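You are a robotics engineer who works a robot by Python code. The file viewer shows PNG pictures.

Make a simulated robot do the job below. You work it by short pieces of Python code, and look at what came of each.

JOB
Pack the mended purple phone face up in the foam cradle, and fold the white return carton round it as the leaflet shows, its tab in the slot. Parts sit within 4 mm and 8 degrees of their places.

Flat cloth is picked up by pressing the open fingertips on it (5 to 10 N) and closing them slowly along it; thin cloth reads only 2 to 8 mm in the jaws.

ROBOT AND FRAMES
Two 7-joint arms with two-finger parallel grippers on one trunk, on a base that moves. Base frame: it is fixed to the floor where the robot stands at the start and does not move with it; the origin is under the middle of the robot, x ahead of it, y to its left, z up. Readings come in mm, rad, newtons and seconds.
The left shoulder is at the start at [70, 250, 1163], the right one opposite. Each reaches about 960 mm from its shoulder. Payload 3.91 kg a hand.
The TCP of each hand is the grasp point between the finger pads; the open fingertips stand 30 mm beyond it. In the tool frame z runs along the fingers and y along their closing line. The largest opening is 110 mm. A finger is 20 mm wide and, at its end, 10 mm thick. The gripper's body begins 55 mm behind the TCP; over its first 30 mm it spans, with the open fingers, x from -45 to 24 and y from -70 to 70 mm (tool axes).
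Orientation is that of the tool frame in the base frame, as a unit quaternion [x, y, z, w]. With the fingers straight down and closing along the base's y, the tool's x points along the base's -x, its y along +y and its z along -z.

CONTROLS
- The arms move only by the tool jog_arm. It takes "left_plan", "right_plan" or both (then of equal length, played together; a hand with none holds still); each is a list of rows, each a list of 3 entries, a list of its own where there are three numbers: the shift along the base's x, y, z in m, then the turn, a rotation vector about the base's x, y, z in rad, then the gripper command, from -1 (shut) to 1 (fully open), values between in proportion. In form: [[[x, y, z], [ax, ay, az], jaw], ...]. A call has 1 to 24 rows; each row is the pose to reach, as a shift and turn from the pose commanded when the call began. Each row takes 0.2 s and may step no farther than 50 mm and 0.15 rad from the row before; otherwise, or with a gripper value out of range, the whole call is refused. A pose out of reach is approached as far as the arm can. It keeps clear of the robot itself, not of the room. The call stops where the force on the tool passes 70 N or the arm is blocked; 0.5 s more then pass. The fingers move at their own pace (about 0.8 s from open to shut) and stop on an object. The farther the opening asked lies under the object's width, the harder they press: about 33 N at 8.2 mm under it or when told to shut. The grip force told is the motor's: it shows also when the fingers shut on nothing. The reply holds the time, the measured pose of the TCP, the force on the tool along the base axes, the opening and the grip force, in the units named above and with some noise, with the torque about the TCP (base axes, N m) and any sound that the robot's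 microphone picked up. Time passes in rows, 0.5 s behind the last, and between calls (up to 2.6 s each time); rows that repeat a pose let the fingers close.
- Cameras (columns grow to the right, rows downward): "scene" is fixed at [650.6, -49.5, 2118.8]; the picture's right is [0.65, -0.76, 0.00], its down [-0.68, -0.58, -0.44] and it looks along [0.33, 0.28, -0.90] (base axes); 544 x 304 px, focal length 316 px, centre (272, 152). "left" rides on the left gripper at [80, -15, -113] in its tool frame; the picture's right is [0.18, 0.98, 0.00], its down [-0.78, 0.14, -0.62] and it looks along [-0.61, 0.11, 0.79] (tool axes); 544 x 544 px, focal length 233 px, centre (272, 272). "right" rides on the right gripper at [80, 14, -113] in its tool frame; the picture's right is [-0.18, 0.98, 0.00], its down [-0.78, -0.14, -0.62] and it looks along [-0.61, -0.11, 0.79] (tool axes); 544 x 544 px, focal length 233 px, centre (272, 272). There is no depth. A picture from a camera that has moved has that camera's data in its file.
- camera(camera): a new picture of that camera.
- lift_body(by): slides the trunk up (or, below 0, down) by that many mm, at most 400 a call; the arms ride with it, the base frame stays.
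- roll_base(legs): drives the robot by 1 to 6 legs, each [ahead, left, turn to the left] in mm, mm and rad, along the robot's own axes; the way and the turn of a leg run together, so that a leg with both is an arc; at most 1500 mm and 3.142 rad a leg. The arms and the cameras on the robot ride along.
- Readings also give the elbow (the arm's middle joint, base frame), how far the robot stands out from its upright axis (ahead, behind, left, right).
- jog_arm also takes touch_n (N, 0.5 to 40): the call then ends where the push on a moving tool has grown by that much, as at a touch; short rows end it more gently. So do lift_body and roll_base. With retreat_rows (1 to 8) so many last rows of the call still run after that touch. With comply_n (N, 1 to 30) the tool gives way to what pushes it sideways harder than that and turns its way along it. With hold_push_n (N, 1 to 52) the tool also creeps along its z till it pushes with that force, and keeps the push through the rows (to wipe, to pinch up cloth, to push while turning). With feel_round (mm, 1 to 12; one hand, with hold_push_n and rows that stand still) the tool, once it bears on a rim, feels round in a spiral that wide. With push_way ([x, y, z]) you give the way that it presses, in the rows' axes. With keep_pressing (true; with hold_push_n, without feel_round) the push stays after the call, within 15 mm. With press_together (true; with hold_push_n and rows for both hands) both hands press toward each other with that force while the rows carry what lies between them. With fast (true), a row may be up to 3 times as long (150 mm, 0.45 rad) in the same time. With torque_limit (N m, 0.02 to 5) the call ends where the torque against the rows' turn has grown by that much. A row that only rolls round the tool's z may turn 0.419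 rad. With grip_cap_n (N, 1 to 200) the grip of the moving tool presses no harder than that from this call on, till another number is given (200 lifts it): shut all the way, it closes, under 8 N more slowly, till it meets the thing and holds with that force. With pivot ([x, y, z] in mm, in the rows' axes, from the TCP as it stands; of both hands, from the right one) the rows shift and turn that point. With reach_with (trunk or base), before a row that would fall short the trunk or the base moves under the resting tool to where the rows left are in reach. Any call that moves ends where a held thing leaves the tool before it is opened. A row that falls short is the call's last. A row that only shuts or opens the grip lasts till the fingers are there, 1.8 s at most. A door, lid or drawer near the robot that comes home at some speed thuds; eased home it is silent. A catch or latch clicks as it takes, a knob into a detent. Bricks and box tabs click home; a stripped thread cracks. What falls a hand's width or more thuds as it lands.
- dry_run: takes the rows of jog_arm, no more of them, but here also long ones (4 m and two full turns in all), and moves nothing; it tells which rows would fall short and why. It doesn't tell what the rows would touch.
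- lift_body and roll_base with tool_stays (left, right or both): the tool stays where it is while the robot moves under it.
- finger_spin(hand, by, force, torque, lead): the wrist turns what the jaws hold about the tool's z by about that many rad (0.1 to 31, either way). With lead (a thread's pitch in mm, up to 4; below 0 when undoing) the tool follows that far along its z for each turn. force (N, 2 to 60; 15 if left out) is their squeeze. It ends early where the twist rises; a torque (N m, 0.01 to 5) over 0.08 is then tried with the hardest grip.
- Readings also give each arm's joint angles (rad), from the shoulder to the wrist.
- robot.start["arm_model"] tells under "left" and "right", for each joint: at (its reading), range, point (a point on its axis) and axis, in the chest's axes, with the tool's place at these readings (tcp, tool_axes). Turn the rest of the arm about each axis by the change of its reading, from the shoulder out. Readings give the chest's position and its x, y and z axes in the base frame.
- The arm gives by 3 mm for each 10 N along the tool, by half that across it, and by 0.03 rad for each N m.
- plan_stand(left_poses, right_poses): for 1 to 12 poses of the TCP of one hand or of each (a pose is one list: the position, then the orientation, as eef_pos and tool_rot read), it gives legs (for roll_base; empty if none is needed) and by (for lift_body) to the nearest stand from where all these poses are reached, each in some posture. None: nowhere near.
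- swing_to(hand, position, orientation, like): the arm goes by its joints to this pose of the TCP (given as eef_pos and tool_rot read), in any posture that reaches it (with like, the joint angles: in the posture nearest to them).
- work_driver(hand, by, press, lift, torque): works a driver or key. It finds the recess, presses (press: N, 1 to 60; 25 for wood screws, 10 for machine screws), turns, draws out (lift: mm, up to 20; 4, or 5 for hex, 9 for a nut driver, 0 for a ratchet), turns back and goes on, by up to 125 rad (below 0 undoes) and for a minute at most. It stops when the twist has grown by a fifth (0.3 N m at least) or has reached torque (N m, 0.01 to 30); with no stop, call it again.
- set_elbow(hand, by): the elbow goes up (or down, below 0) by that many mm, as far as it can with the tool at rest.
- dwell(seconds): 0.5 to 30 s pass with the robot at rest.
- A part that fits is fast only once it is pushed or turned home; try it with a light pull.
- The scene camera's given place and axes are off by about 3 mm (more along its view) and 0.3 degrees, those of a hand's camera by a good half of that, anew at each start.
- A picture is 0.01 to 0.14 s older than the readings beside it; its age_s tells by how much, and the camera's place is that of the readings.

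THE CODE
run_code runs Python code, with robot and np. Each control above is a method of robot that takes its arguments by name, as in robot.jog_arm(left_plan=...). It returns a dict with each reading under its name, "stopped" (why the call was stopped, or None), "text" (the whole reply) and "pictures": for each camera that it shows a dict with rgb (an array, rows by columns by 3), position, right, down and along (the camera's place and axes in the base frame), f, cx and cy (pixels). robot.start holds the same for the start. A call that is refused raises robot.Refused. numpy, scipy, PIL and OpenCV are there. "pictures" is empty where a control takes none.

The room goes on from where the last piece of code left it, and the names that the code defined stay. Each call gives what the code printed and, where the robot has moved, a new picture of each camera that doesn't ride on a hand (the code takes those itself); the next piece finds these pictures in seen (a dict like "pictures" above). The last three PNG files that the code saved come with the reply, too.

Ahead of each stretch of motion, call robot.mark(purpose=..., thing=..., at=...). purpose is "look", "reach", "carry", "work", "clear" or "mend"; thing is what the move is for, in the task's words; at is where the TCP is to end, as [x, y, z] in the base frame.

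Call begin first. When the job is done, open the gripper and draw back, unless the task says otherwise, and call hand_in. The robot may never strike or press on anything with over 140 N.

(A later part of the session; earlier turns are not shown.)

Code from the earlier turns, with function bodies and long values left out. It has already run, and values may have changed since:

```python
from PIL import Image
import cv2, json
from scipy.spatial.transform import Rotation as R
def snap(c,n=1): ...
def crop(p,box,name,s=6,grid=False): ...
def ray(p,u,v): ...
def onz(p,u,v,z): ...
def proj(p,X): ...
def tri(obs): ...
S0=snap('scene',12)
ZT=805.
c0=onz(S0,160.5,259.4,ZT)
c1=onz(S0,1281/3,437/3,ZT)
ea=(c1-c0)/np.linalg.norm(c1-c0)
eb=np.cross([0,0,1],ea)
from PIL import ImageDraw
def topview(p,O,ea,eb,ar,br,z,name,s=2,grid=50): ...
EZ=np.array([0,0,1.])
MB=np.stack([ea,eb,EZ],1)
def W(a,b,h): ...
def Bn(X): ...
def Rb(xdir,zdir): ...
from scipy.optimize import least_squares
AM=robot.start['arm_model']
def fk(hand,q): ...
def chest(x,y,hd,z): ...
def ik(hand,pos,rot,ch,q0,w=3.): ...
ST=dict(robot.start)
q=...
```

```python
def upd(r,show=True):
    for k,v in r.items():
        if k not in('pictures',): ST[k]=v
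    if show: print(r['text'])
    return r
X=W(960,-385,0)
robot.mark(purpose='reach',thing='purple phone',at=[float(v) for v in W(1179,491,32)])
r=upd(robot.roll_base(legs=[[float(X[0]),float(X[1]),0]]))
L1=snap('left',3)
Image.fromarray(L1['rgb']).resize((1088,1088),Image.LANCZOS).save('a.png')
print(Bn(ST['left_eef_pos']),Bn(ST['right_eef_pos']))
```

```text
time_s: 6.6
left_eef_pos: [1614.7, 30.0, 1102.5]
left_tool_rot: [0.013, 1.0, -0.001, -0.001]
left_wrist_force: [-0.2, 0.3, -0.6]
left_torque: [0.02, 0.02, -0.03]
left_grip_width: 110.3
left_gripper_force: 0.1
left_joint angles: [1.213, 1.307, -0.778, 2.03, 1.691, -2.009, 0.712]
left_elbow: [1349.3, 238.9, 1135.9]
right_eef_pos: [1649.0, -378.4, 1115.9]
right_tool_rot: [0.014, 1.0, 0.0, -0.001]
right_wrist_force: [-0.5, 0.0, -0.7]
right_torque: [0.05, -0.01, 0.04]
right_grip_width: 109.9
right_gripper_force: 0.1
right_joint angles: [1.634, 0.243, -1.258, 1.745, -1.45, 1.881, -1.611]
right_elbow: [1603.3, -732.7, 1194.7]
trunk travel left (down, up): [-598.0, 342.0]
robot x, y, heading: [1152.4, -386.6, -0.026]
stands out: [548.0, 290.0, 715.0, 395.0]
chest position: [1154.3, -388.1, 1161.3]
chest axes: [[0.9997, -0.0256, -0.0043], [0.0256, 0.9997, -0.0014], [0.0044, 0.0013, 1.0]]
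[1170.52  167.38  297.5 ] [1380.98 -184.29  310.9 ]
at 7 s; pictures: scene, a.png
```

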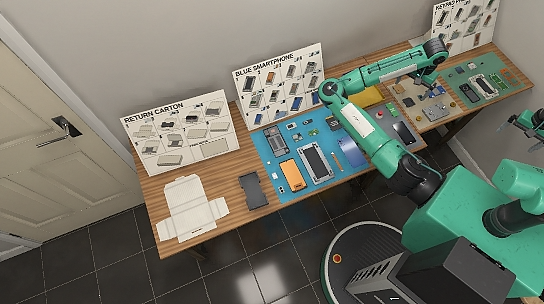

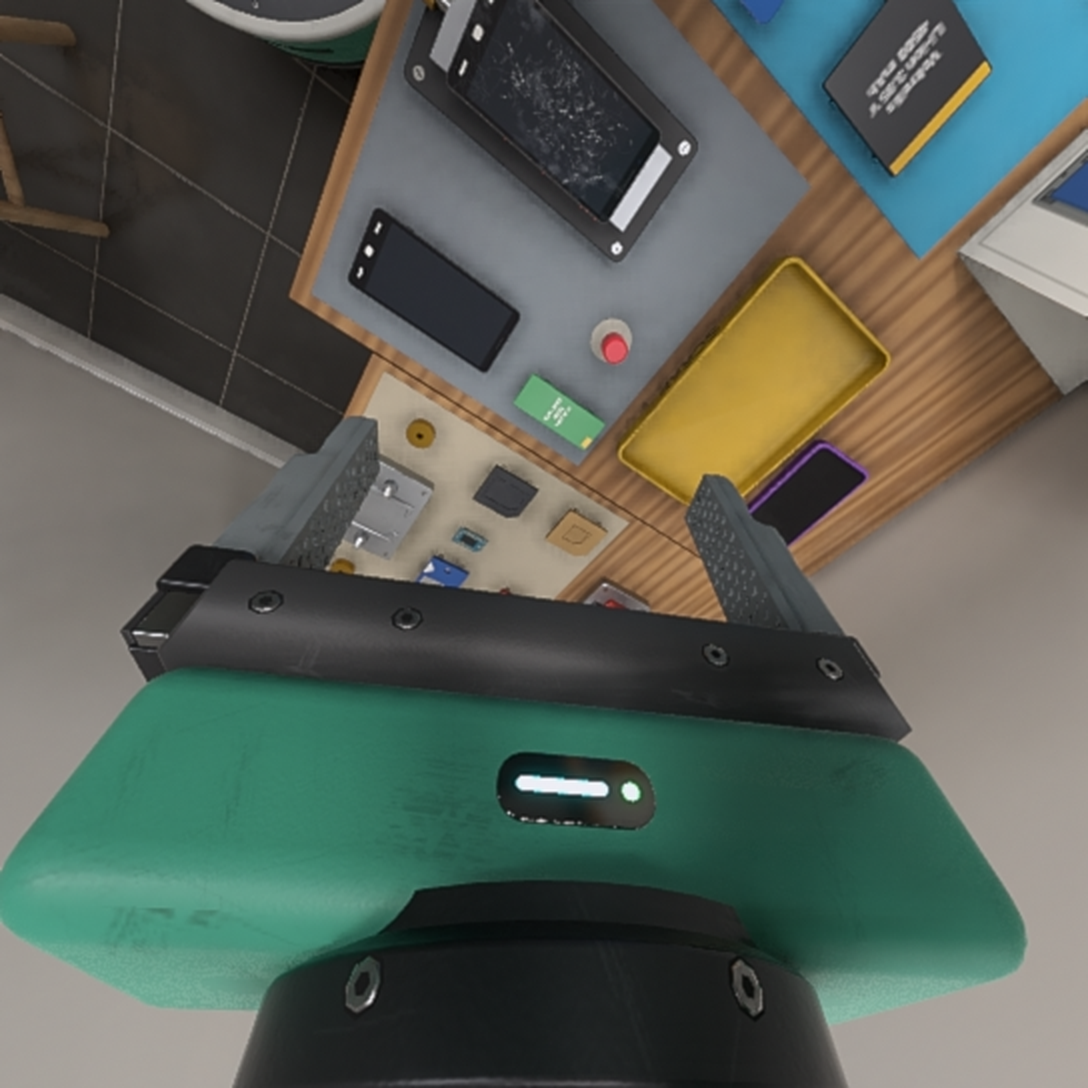

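```python
from scipy.spatial.transform import Slerp
JAW={'left':1.0,'right':1.0}
def jw(mm): return float(np.clip(mm/55.-1,-1,1))
def pose(h): return np.array(ST[h+'_eef_pos'],float),R.from_quat(ST[h+'_tool_rot'])
def rows_for(h,wps,step=40,astep=.12,n=None,start=None):
    """wps: list of (pos, rot or None, jaw or None); evenly spread rows, passing each waypoint"""
    p0,r0=start or pose(h); p,r,j=p0,r0,JAW[h]; segs=[]
    for P,Q,J in wps:
        P=p if P is None else np.array(P,float); Q=r if Q is None else Q; J=j if J is None else J
        c=max(np.linalg.norm(P-p)/step,(Q*r.inv()).magnitude()/astep,1e-6)
        segs.append([p,r,j,P,Q,J,c,int(np.ceil(c-1e-9)) or 1]); p,r,j=P,Q,J
    if n:
        while sum(s[7] for s in segs)<n:
            s=max(segs,key=lambda s:s[6]/s[7]); s[7]+=1
    rows=[]
    for p,r,j,P,Q,J,c,k in segs:
        dv=(Q*r.inv()).as_rotvec()
        for i in range(1,k+1):
            t=i/k
            rows.append([[float(v) for v in (p+(P-p)*t-p0)/1000],[float(v) for v in (R.from_rotvec(dv*t)*r*r0.inv()).as_rotvec()],float(j+(J-j)*t)])
    return rows
def brief(r=None):
    print('t',ST['time_s'],'stopped:',ST['stopped'])
    for h in ['left','right']:
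        p,q=pose(h); M=MB.T@q.as_matrix()
        print(h,'B',Bn(p),'x',M[:,0].round(3).tolist(),'z',M[:,2].round(3).tolist(),'F',MB.T@np.array(ST[h+'_wrist_force']),'w',ST[h+'_grip_width'],'gf',ST[h+'_gripper_force'],'q',np.array(ST[h+'_joint angles']))
    if r is not None:
        known=set(robot.start.keys())
        for k in r:
            if k not in known: print(k,':',r[k])
def plans(left=None,right=None,step=40,astep=.12):
    d={h:w for h,w in (('left',left),('right',right)) if w is not None}
    n=max(len(rows_for(h,w,step,astep)) for h,w in d.items())
    return {h+'_plan':rows_for(h,w,step,astep,n) for h,w in d.items()}
def go(left=None,right=None,step=40,astep=.12,dry=False,**kw):
    pl=plans(left,right,step,astep)
    if dry:
        print(len(list(pl.values())[0]),'rows;',robot.dry_run(**pl)['text']); return
    r=robot.jog_arm(**pl,**kw); upd(r,False)
    for k,v in pl.items(): JAW[k[:-5]]=v[-1][2]
    brief(r); return r
Qp=Rb([-1,-.085,0],[0,0,-1])
go(left=[(W(1179,491,110),Qp,jw(90)),(W(1179,491,32),None,None)],dry=True)
```

```text
12 rows; every row is in reach
at 7 s; pictures: scene
```

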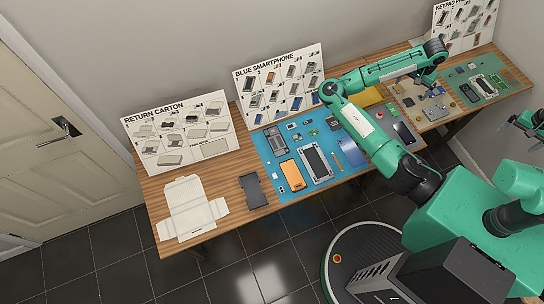

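```python
robot.mark(purpose='reach',thing='purple phone',at=[float(v) for v in W(1179,491,32)])
go(left=[(W(1179,491,110),Qp,jw(86))])
L2=snap('left',4)
def show(p,name='a.png'): Image.fromarray(p['rgb']).resize((p['rgb'].shape[1]*2,p['rgb'].shape[0]*2),Image.LANCZOS).save(name)
show(L2)
topview(L2,c0,ea,eb,(1080,1280),(400,560),ZT+9,'b.png',6,10)
```

```text
t 9.9 stopped: None
left B [1179.11  490.39  112.9 ] x [-0.996, -0.085, -0.002] z [0.002, -0.001, -1.0] F [ 0.26 -0.54  0.2 ] w 84.9 gf 0.0 q [ 1.15  1.14 -1.    0.94  1.32 -1.61 -0.6 ]
right B [1382.   -184.34  310.9 ] x [-0.91, -0.415, 0.002] z [-0.002, -0.001, -1.0] F [ 0.22 -0.   -0.7 ] w 109.9 gf 0.0 q [ 1.63  0.25 -1.26  1.75 -1.45  1.88 -1.61]
left joints allow a turn about the tool's z of : [2.269, -3.665]
at 10 s; pictures: scene, a.png, b.png
```

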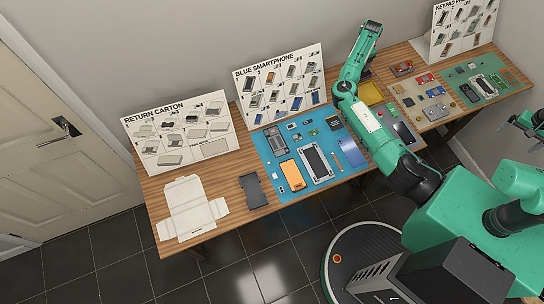

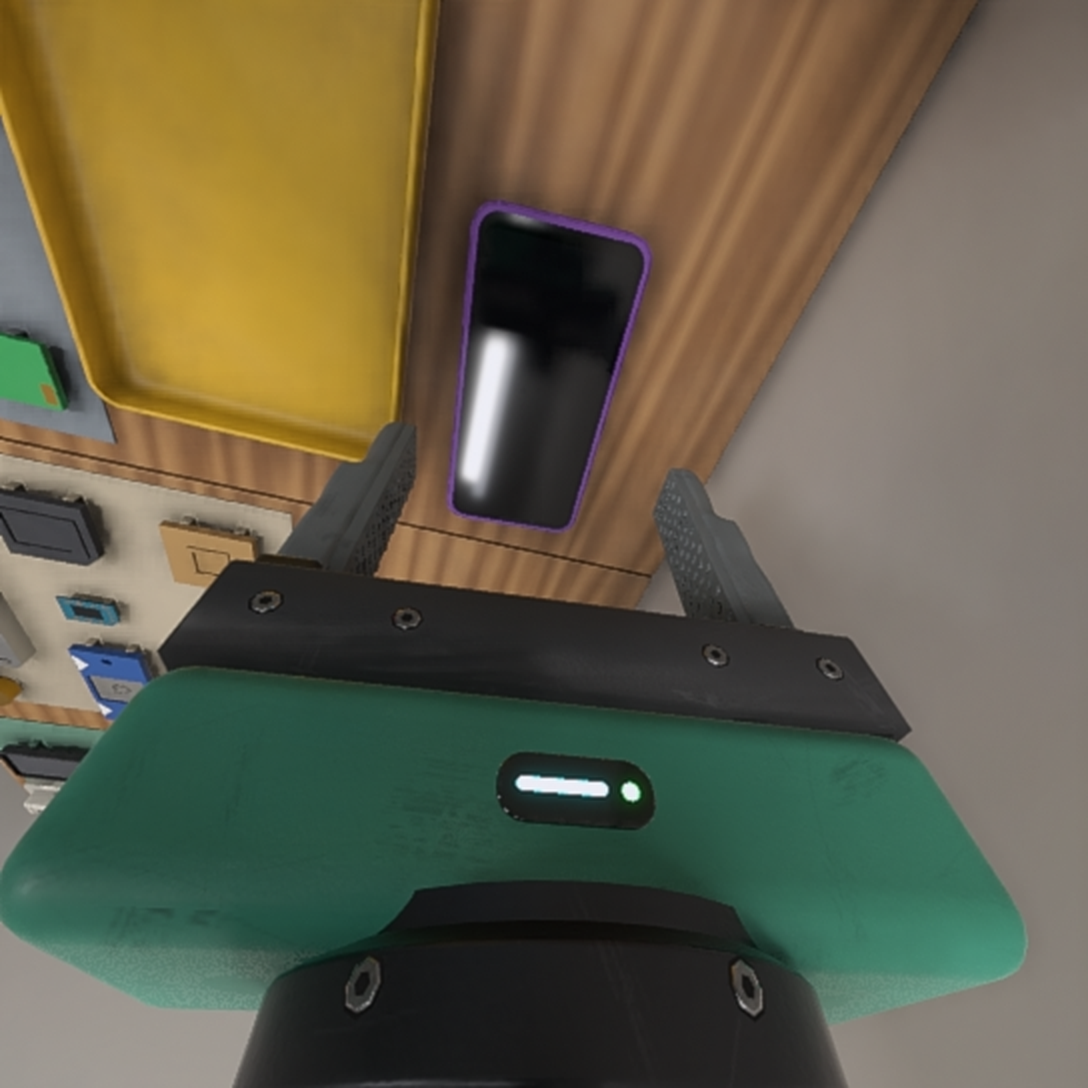

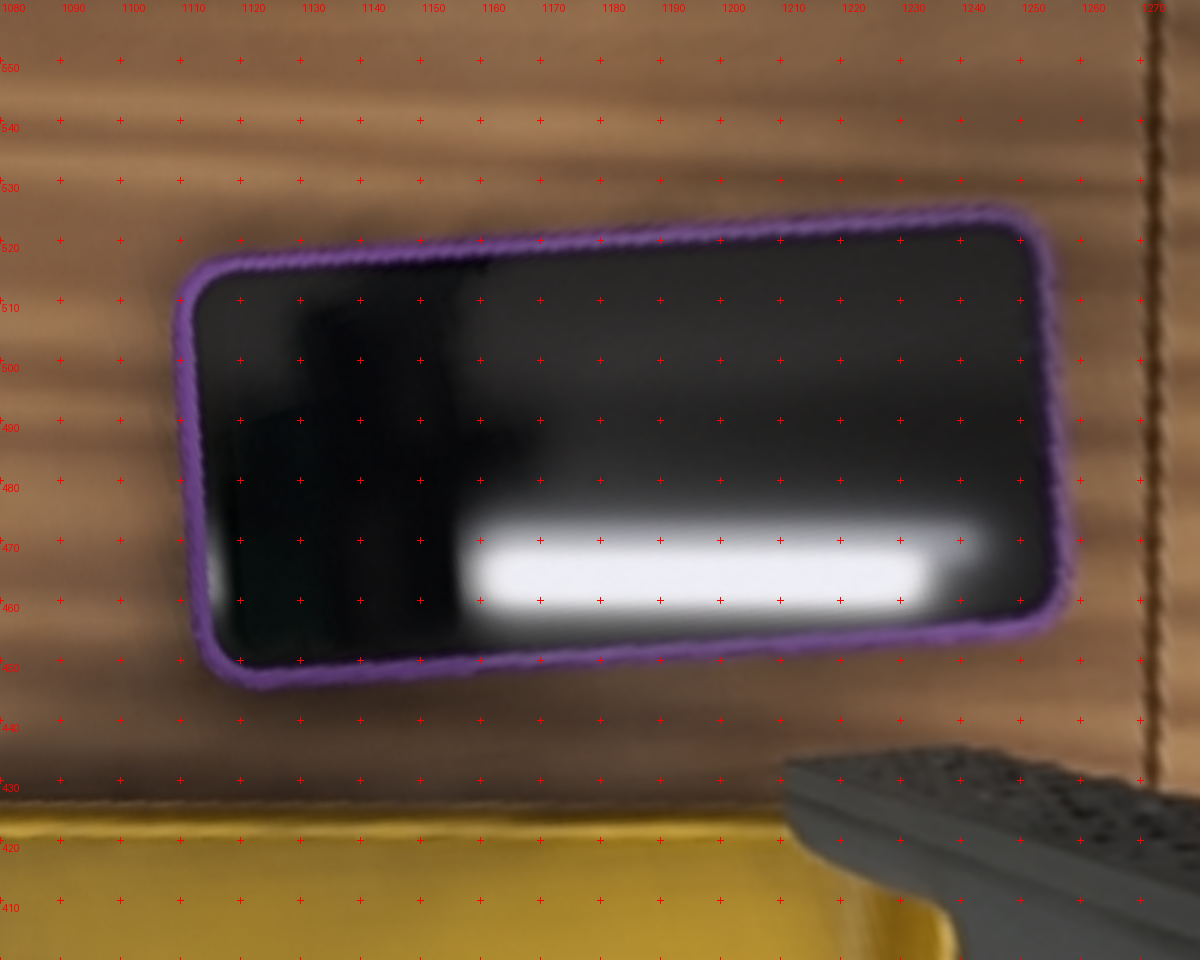

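```python
def zscan(pA,pB,ar,br,zs,s=2):
    out=[]
    for z in zs:
        A=cv2.cvtColor(topview(pA,c0,ea,eb,ar,br,z,None,s,0),cv2.COLOR_RGB2GRAY).astype(np.float32)
        Bb=cv2.cvtColor(topview(pB,c0,ea,eb,ar,br,z,None,s,0),cv2.COLOR_RGB2GRAY).astype(np.float32)
        m=12*s
        res=cv2.matchTemplate(A,Bb[m:-m,m:-m],cv2.TM_CCOEFF_NORMED)
        _,mx,_,loc=cv2.minMaxLoc(res)
        print(z,round(mx,3),(loc[0]-m)/s,-(loc[1]-m)/s)
print(tri([(L1,290,232.5),(L2,58,221.5)]),tri([(L1,314.5,260),(L2,145.5,257)]))
zscan(L1,L2,(1235,1360),(250,375),[798,802,806,810],4)
zscan(L1,L2,(1085,1160),(430,545),[806,810,814,818],4)
crop(L2,(130,190,400,330),'a.png',5,10)
p,q=pose('left')
for s in(-1,1):
    for x in (-10,10):
        for y in (0,10): print(s,x,y,proj(L2,p+q.apply([x,s*(84.9/2+y),30])))
```

```text
(array([1751.5 ,   84.14,  799.18]), [np.float64(0.490693878640139), np.float64(0.4906938786400762)]) (array([1811.78,  151.09,  796.63]), [np.float64(1.5364632084526952), np.float64(1.5364632084522867)])
798 0.431 0.25 -2.0
802 0.464 1.75 -5.5
806 0.451 3.0 -10.0
810 0.438 4.5 -12.0
806 0.911 -0.75 3.0
810 0.913 -0.75 -0.5
814 0.914 -0.5 -3.75
818 0.914 -0.5 -7.0
-1 -10 0 [210.73 239.5 ]
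-1 -10 10 [196.12 237.25]
-1 10 0 [211.38 212.89]
-1 10 10 [195.6  210.26]
1 -10 0 [327.06 257.37]
1 -10 10 [339.92 259.34]
1 10 0 [336.44 233.69]
1 10 10 [350.19 235.98]
at 10 s; pictures: a.png
```

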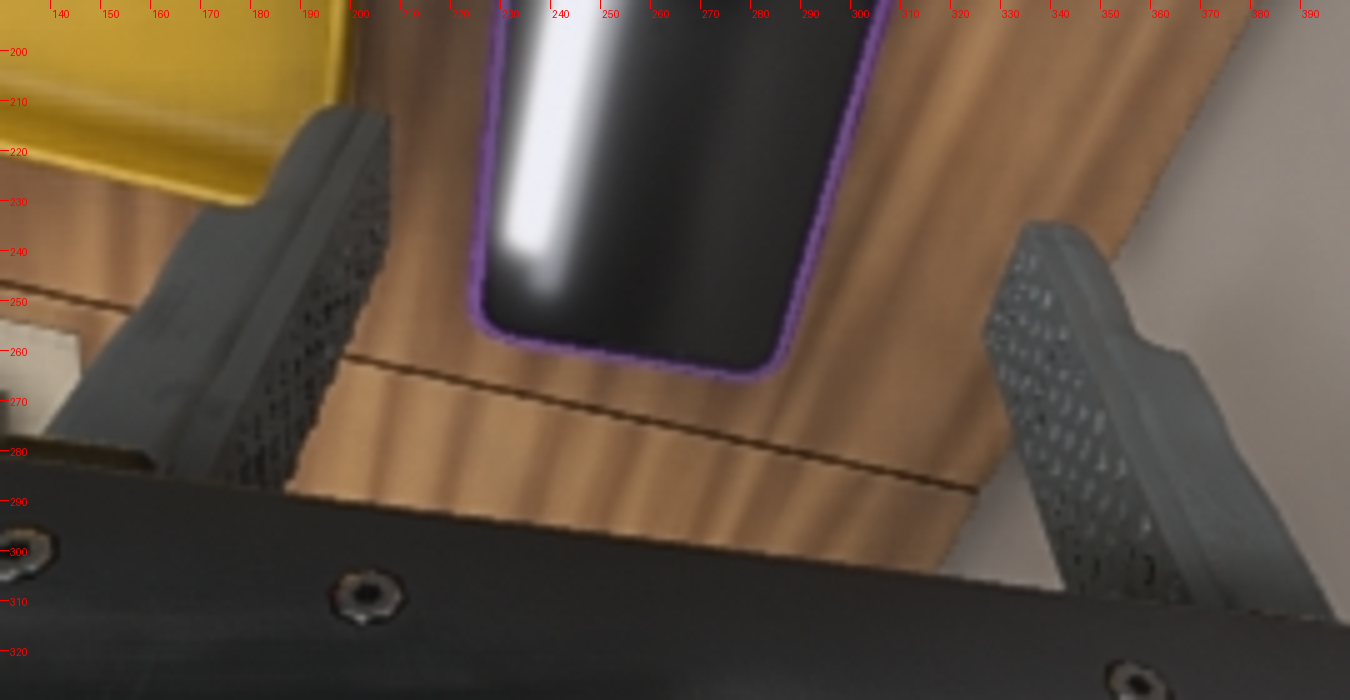

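```python
Qp=Rb([-1,-.072,0],[0,0,-1])
robot.mark(purpose='reach',thing='purple phone',at=[float(v) for v in W(1185,487.3,26)])
go(left=[(W(1185,487.3,43),Qp,None)],step=30)
L3=snap('left',3)
show(L3)
topview(L3,c0,ea,eb,(1080,1280),(400,560),809.5,'b.png',6,10)
topview(L2,c0,ea,eb,(1080,1280),(400,560),809.5,'c.png',6,10)
```

```text
t 11.0 stopped: None
left B [1184.76  487.48   42.7 ] x [-0.998, -0.069, -0.002] z [0.001, 0.002, -1.0] F [ 1.07 -0.14 -0.6 ] w 84.9 gf 0.1 q [ 1.04  1.09 -0.99  0.89  1.33 -1.49 -0.63]
right B [1381.74 -184.48  311.  ] x [-0.91, -0.415, 0.002] z [-0.002, -0.001, -1.0] F [-0.72 -0.13 -0.2 ] w 109.9 gf 0.0 q [ 1.63  0.25 -1.26  1.75 -1.45  1.88 -1.61]
left joints allow a turn about the tool's z of : [2.269, -3.665]
at 11 s; pictures: scene, a.png, b.png, c.png
```

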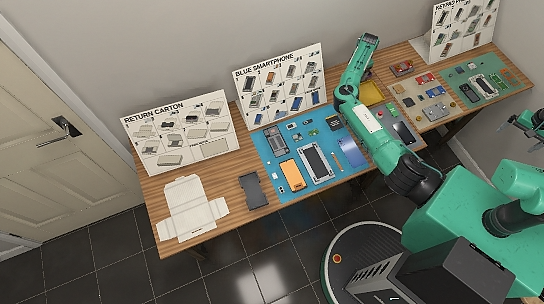

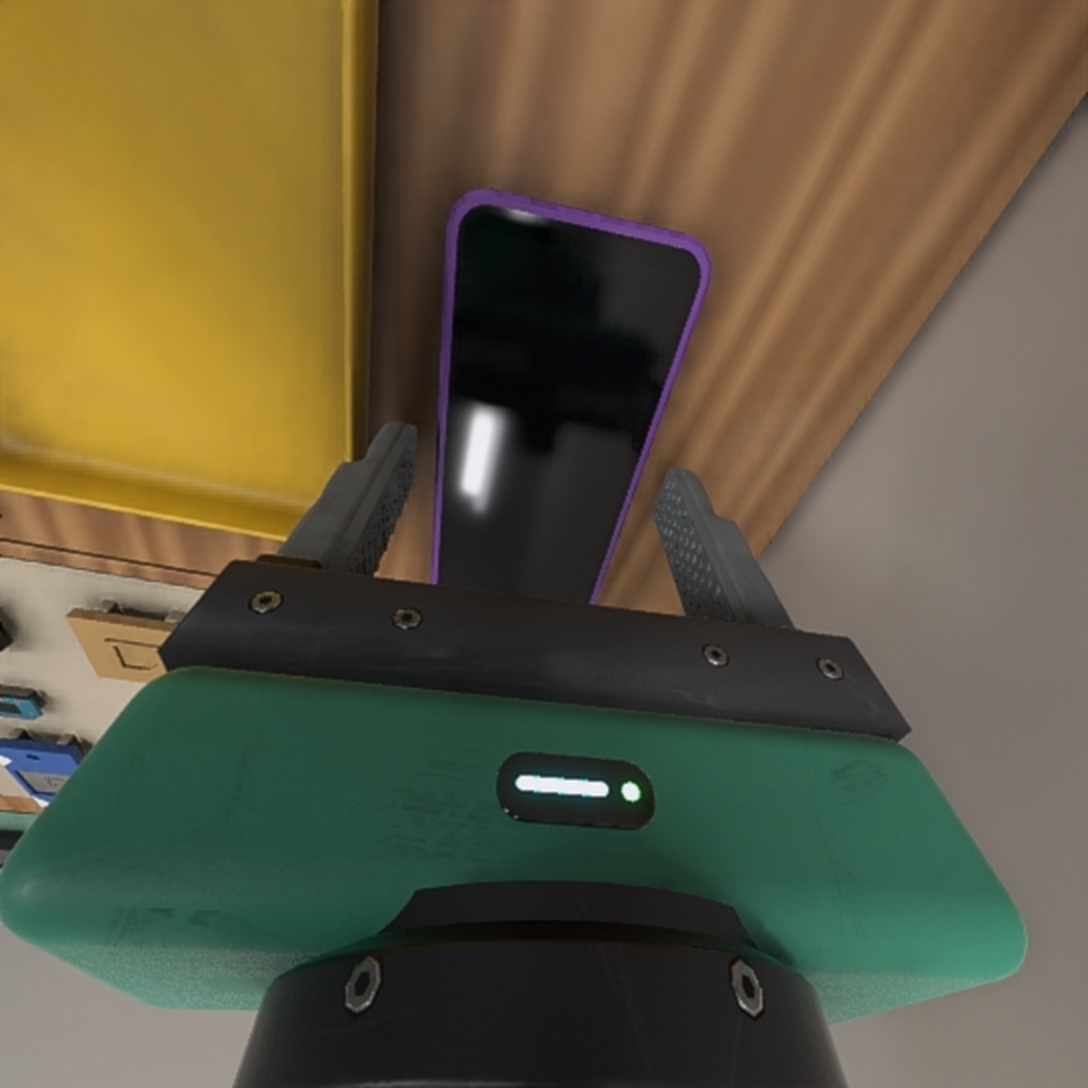

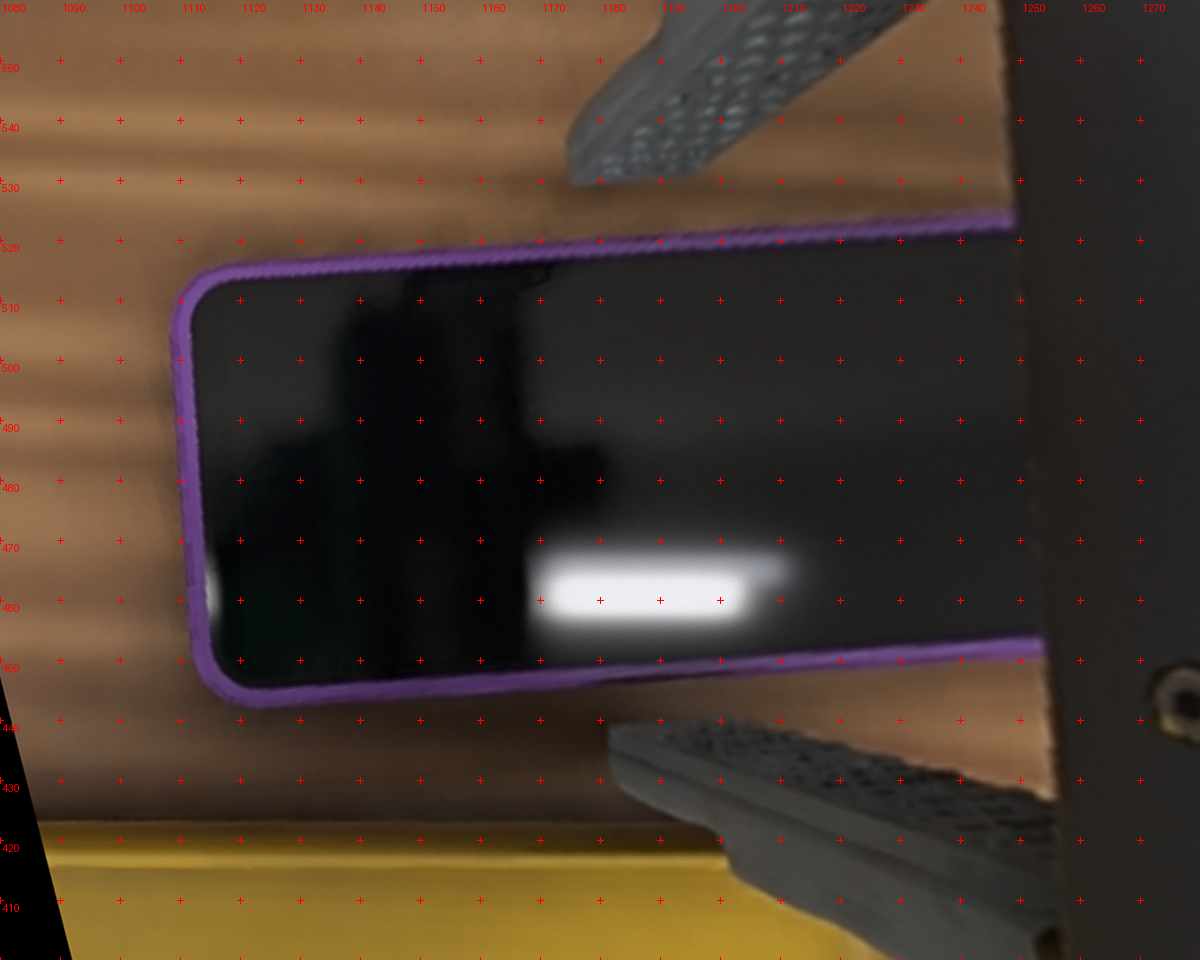

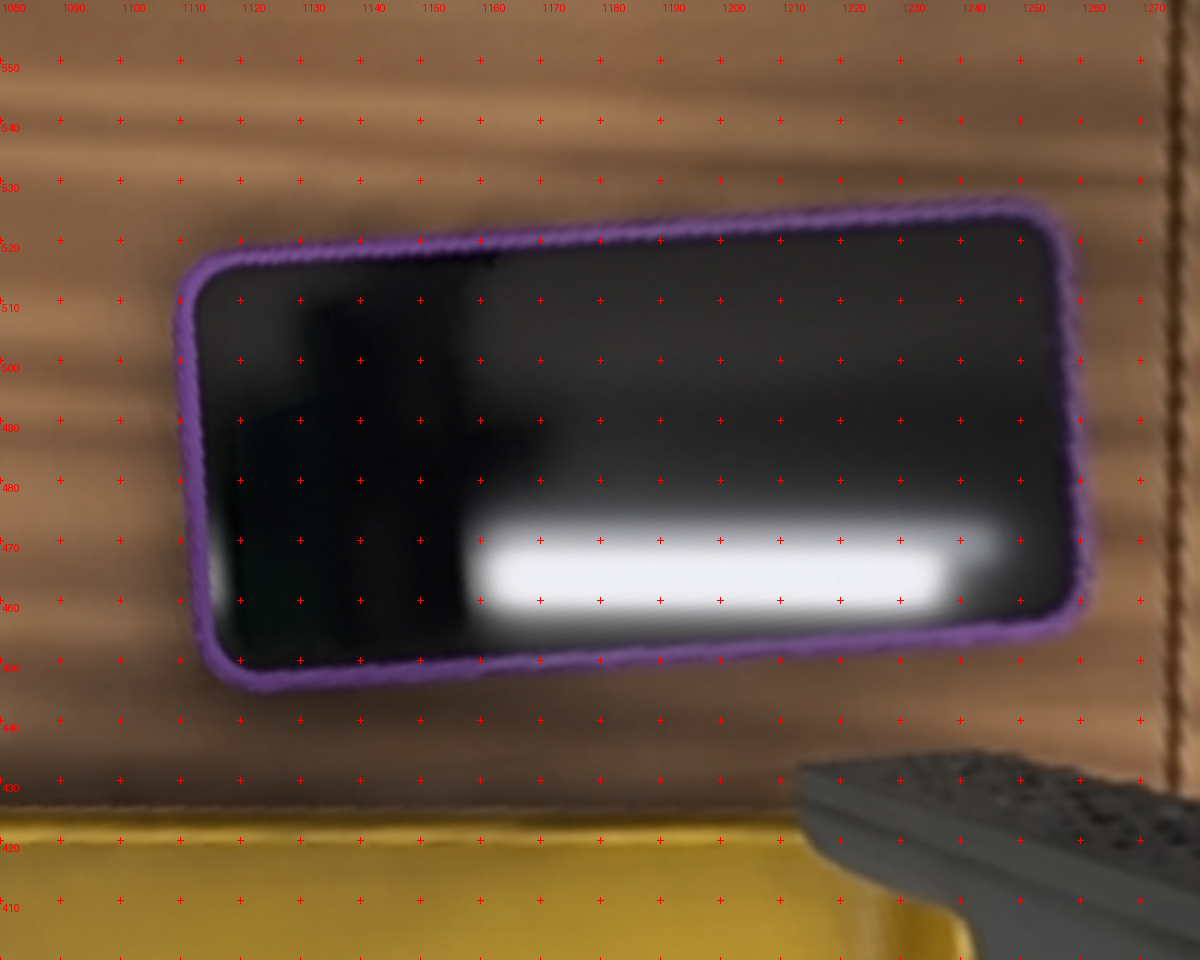

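```python
p,q=pose('left')
print(q.inv().apply(L3['position']-p), q.inv().apply(L3['along']))
for i in range(4):
    pp=robot.camera(camera='left')['pictures']['left']; print(Bn(pp['position']),(MB.T@pp['along']).round(4).tolist())
rows=[[[0,0,-d/1000],[0,0,0],JAW['left']] for d in [5,10,12,14,16,18,20,22,24]]
rows.append([[0,0,-.0225],[0,0,0],JAW['left']])
r=robot.jog_arm(left_plan=rows,touch_n=3,retreat_rows=1); upd(r)
```

```text
[  79.73  -17.47 -111.77] [-0.61  0.11  0.79]
[1106.26  464.29  154.3 ] [0.5988, 0.1539, -0.786]
[1106.26  464.29  154.3 ] [0.5988, 0.1539, -0.786]
[1106.26  464.29  154.3 ] [0.5988, 0.1539, -0.786]
[1106.26  464.29  154.3 ] [0.5988, 0.1539, -0.786]
time_s: 13.4
left_eef_pos: [1768.0, 308.9, 831.4]
left_tool_rot: [0.192, 0.981, 0.001, 0.001]
left_wrist_force: [-0.3, -0.4, 0.1]
left_torque: [-0.01, -0.01, 0.01]
left_grip_width: 84.9
left_gripper_force: 0.1
left_joint angles: [1.018, 1.084, -0.991, 0.878, 1.326, -1.466, -0.628]
left_elbow: [1409.4, 198.8, 1066.3]
right_eef_pos: [1650.0, -378.8, 1115.9]
right_tool_rot: [0.014, 1.0, 0.0, -0.001]
right_wrist_force: [1.0, -0.4, 0.5]
right_torque: [-0.05, 0.01, 0.01]
right_grip_width: 109.9
right_gripper_force: 0.1
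right_joint angles: [1.634, 0.246, -1.258, 1.747, -1.452, 1.881, -1.613]
right_elbow: [1598.3, -729.5, 1195.4]
left joints allow a turn about the tool's z of: [2.269, -3.665]
a touch in row 7; it went on from row 10
trunk travel left (down, up): [-598.0, 342.0]
robot x, y, heading: [1152.0, -386.4, -0.026]
stands out: [649.0, 290.0, 775.0, 395.0]
chest position: [1153.4, -387.8, 1161.7]
chest axes: [[0.9997, -0.0256, -0.004], [0.0256, 0.9997, -0.0021], [0.004, 0.002, 1.0]]
at 13 s; pictures: scene
```

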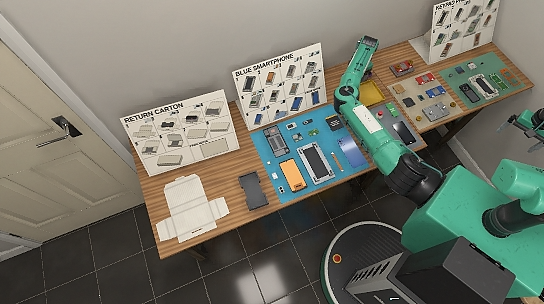

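```python
ZT=800.; c0[2]=ZT
CAM={'left':(np.array([80,-14.5,-113.]),np.array([[0.1771,0.9842,0],[-0.7757,0.1396,-0.6155],[-0.6058,0.109,0.7881]]).T),
     'right':(np.array([80,14.5,-113.]),np.array([[-0.1771,0.9842,0],[-0.7757,-0.1396,-0.6155],[-0.6058,-0.109,0.7881]]).T)}
def tcp_from(p,h):
    Rm=R.from_matrix(np.stack([p['right'],p['down'],p['along']],1)@CAM[h][1].T)
    return p['position']-Rm.apply(CAM[h][0]),Rm
def sync():
    for h in ['left','right']:
        P,Q=tcp_from(robot.camera(camera=h)['pictures'][h],h)
        ST[h+'_eef_pos']=P; ST[h+'_tool_rot']=Q.as_quat()
L4=snap('left',2); print(Bn(tcp_from(L4,'left')[0]))
robot.mark(purpose='reach',thing='purple phone',at=[float(v) for v in ST['left_eef_pos']])
r=robot.jog_arm(left_plan=[[[0,0,0],[0,0,0],-1]],grip_cap_n=25); upd(r,False); JAW['left']=-1; brief(r)
L5=snap('left',2); print(Bn(tcp_from(L5,'left')[0]))
if 66<ST['left_grip_width']<76:
    robot.mark(purpose='carry',thing='purple phone',at=[float(v) for v in W(1185,480,90)])
    go(left=[(W(1185,480,90),None,None)],step=20)
L6=snap('left',2);show(L6)
topview(L5,c0,ea,eb,(1080,1280),(400,560),809.5,'b.png',6,10)
```

```text
[1185.72  484.76   31.15]
t 14.1 stopped: None
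left B [1185.32  485.2    31.6 ] x [-0.998, -0.069, -0.002] z [0.002, 0.001, -1.0] F [ 0.14  0.18 -0.3 ] w 73.5 gf 22.8 q [ 1.02  1.09 -0.99  0.88  1.33 -1.47 -0.63]
right B [1382.14 -184.17  315.9 ] x [-0.91, -0.415, 0.002] z [-0.002, -0.001, -1.0] F [ 0.04 -0.09 -0.4 ] w 109.9 gf 0.0 q [ 1.63  0.25 -1.26  1.75 -1.45  1.88 -1.61]
left_mean force : [-0.1, -0.12, -0.05]
right_mean force : [0.07, -0.04, 0.11]
left joints allow a turn about the tool's z of : [2.269, -3.665]
[1185.47  484.63   31.44]
t 15.2 stopped: stopped in row 3 (left hand): the held thing left the tool; the commanded pose is now the measured one
left B [1186.93  478.52   92.2 ] x [-0.997, -0.071, -0.002] z [0.002, 0.001, -1.0] F [ 0.45 -0.23 -0.2 ] w 58.3 gf 0.0 q [ 1.08  1.13 -0.96  0.96  1.31 -1.58 -0.59]
right B [1382.09 -184.3   315.8 ] x [-0.91, -0.415, 0.002] z [-0.002, -0.001, -1.0] F [ 0.58  0.4  -0.2 ] w 109.9 gf 0.1 q [ 1.63  0.24 -1.26  1.75 -1.45  1.88 -1.61]
left joints allow a turn about the tool's z of : [2.269, -3.665]
stopped in row 3 (left hand) : the held thing left the tool; the commanded pose is now the measured one
at 16 s; pictures: scene, a.png, b.png
```

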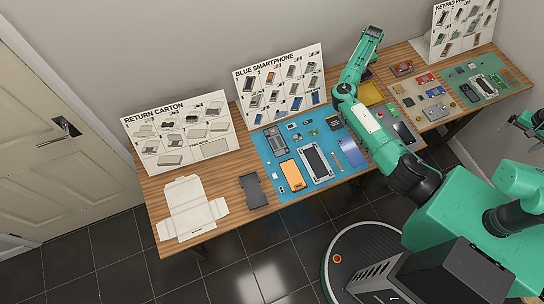

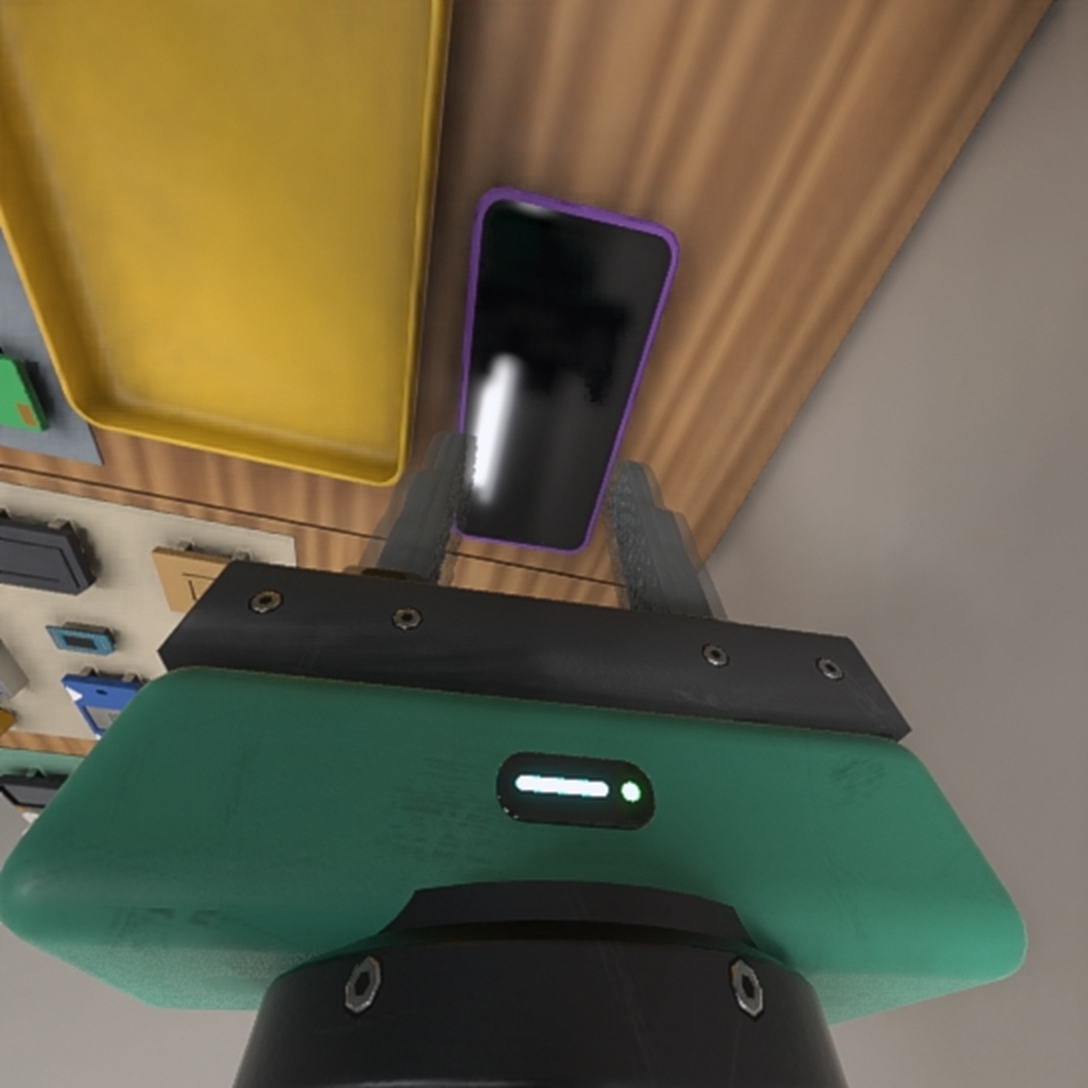

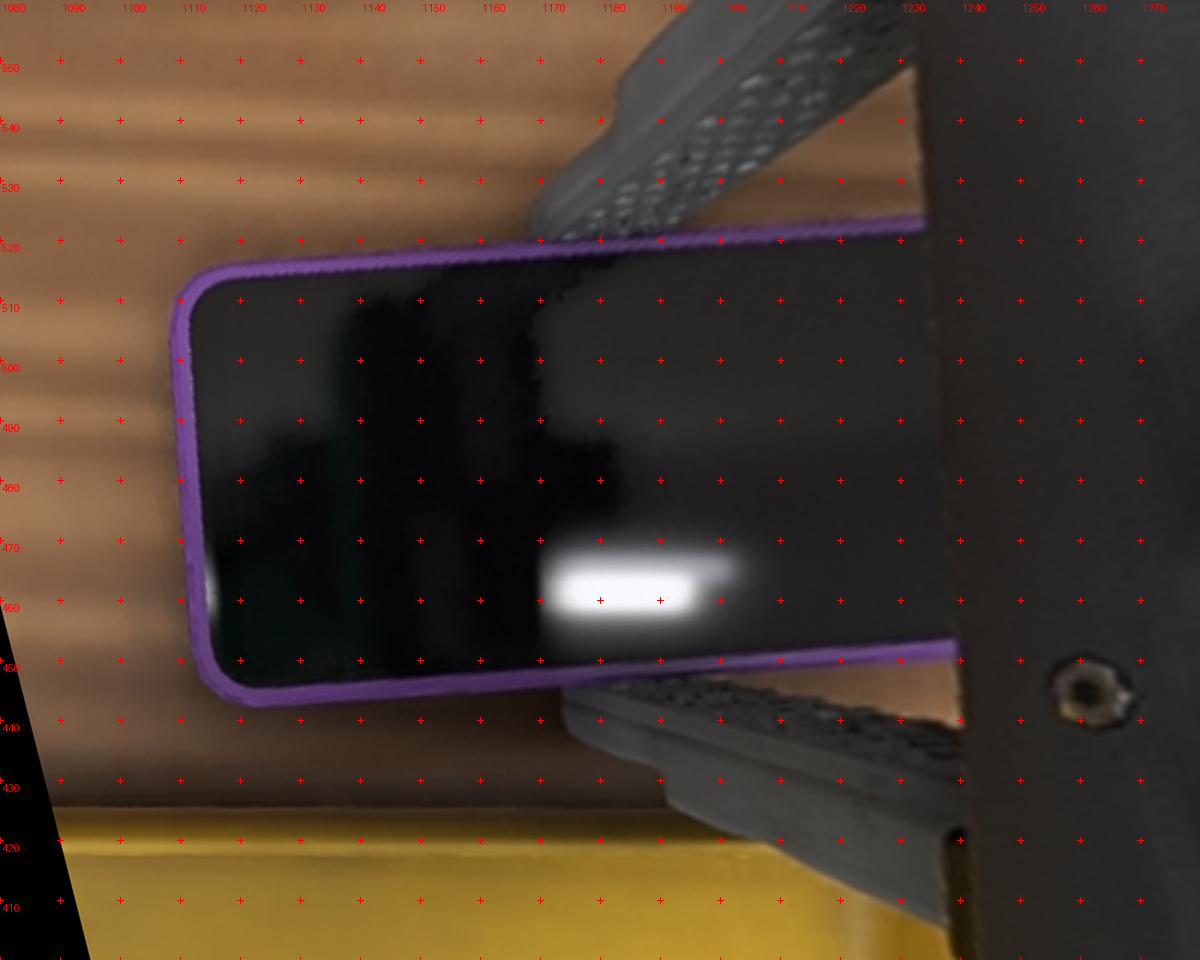

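```python
print(ST['text'])
L7=snap('left',4);show(L7); print(Bn(tcp_from(L7,'left')[0]))
topview(L6,c0,ea,eb,(1080,1280),(400,560),809.5,'b.png',6,10)
topview(L7,c0,ea,eb,(1080,1280),(400,560),809.5,'c.png',6,10)
```

```text
time_s: 15.2
left_eef_pos: [1766.3, 302.2, 892.2]
left_tool_rot: [0.191, 0.982, 0.0, 0.001]
left_wrist_force: [0.3, -0.4, -0.2]
left_torque: [0.03, 0.0, 0.01]
left_grip_width: 58.3
left_gripper_force: 0.0
left_joint angles: [1.084, 1.129, -0.963, 0.965, 1.314, -1.581, -0.586]
left_elbow: [1404.5, 208.1, 1083.9]
right_eef_pos: [1650.0, -378.9, 1115.8]
right_tool_rot: [0.014, 1.0, 0.0, -0.001]
right_wrist_force: [0.7, 0.1, -0.2]
right_torque: [-0.01, 0.02, -0.04]
right_grip_width: 109.9
right_gripper_force: 0.1
right_joint angles: [1.634, 0.244, -1.258, 1.745, -1.452, 1.881, -1.613]
right_elbow: [1602.9, -726.4, 1194.5]
left joints allow a turn about the tool's z of: [2.269, -3.665]
trunk travel left (down, up): [-598.0, 342.0]
robot x, y, heading: [1152.0, -386.4, -0.026]
stands out: [648.0, 290.0, 770.0, 395.0]
chest position: [1153.4, -387.9, 1161.7]
chest axes: [[0.9997, -0.0256, -0.0039], [0.0256, 0.9997, -0.002], [0.004, 0.0019, 1.0]]
stopped in row 3 (left hand): the held thing left the tool; the commanded pose is now the measured one
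[1186.26  479.54   92.07]
at 17 s; pictures: a.png, b.png, c.png
```

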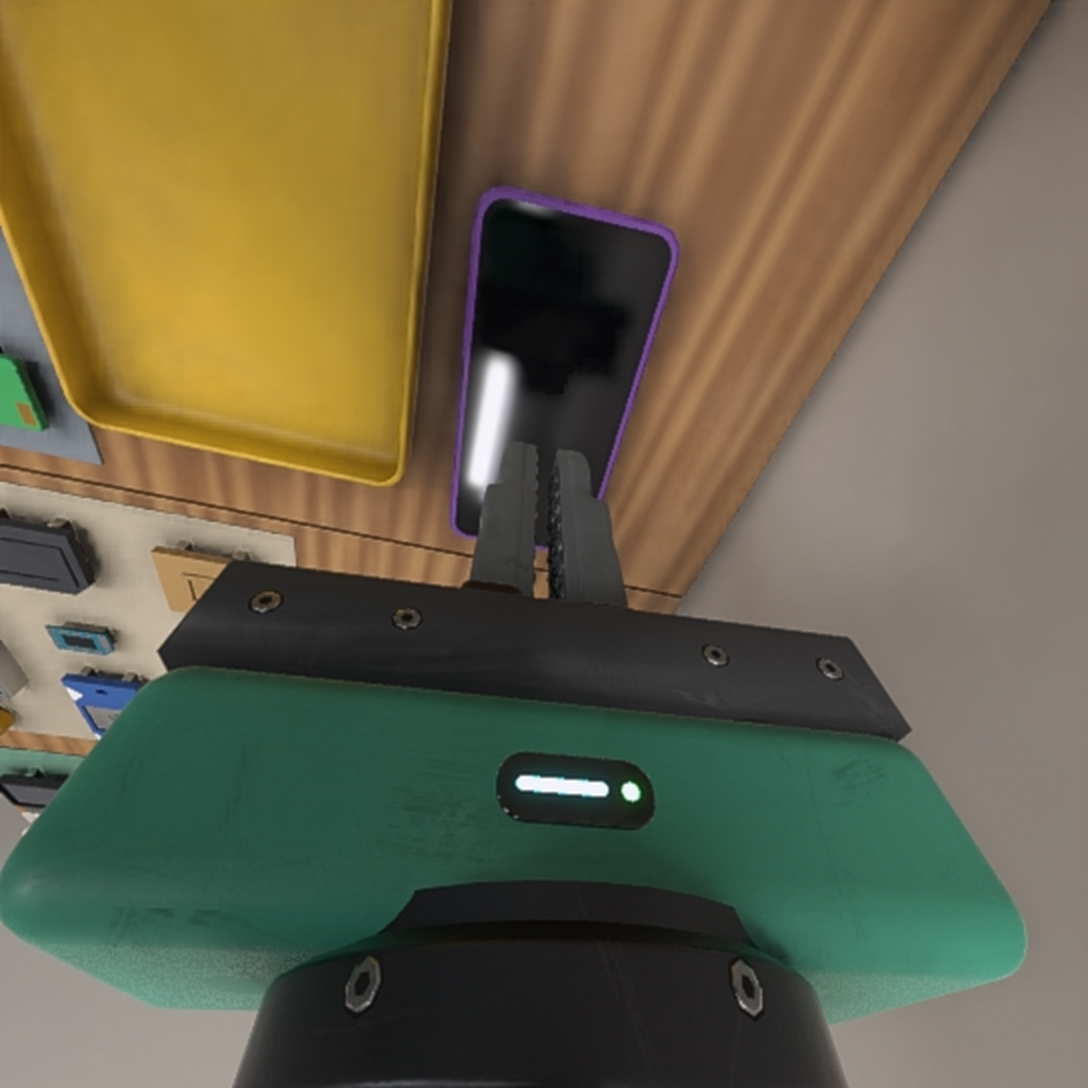

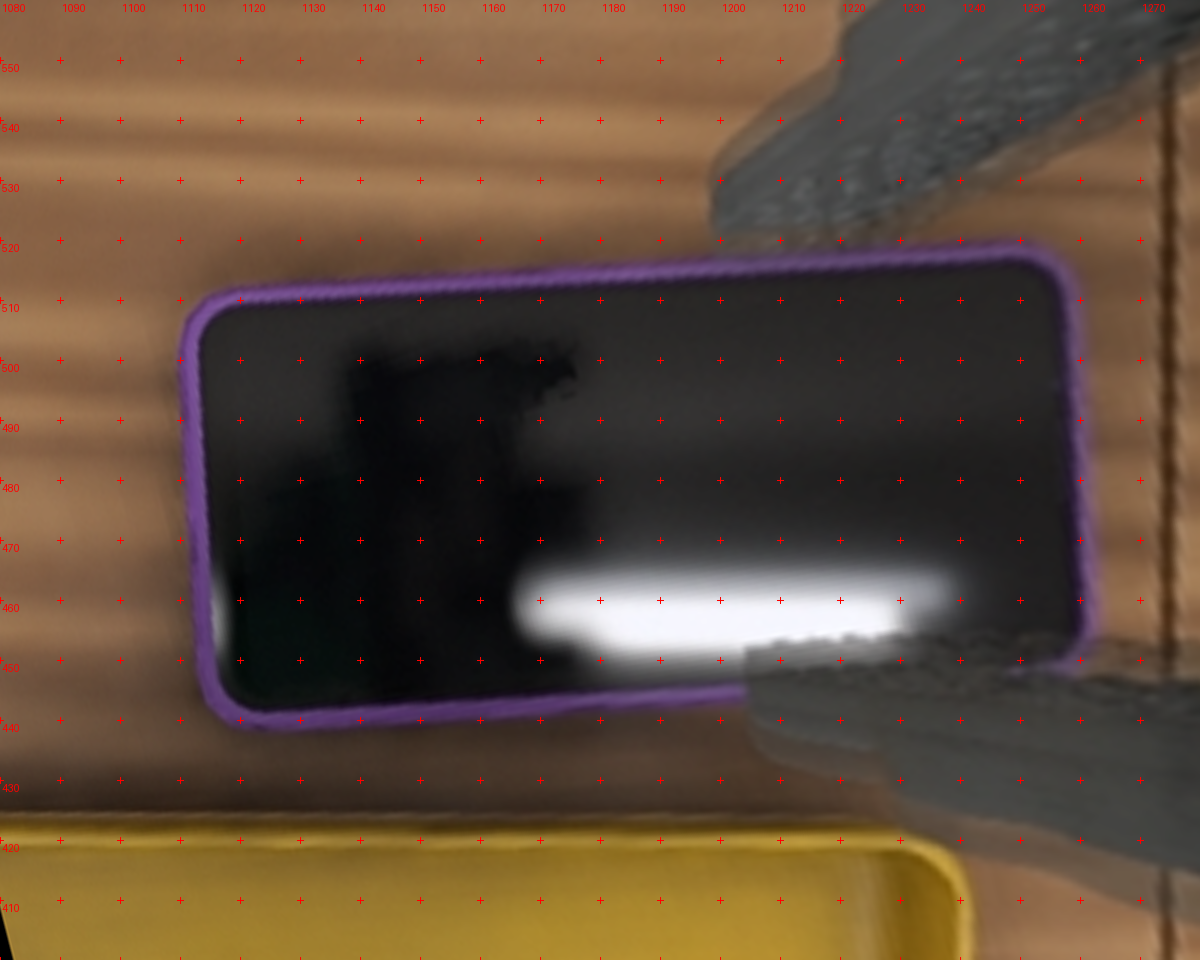

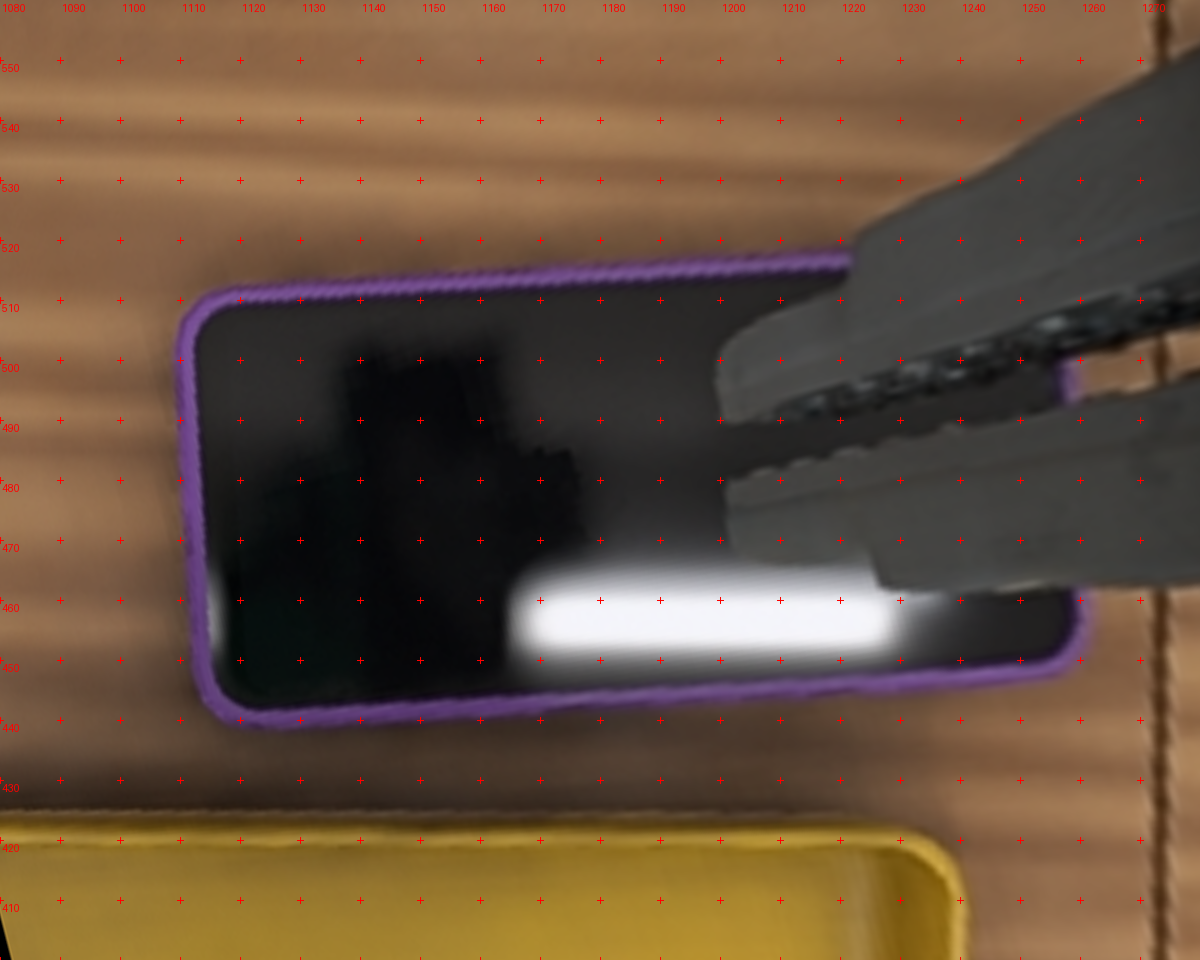

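```python
ims=[]
for P in [L1,L2,L4,L5,L7]:
    topview(P,c0,ea,eb,(1200,1320),(250,450),800,'t.png',3,20); ims.append(np.array(Image.open('t.png')))
Image.fromarray(np.hstack(ims)).save('a.png')
crop(L4,(140,80,400,310),'b.png',5,10)
crop(L5,(140,80,400,310),'c.png',5,10)
```

```text
at 17 s; pictures: a.png, b.png, c.png
```

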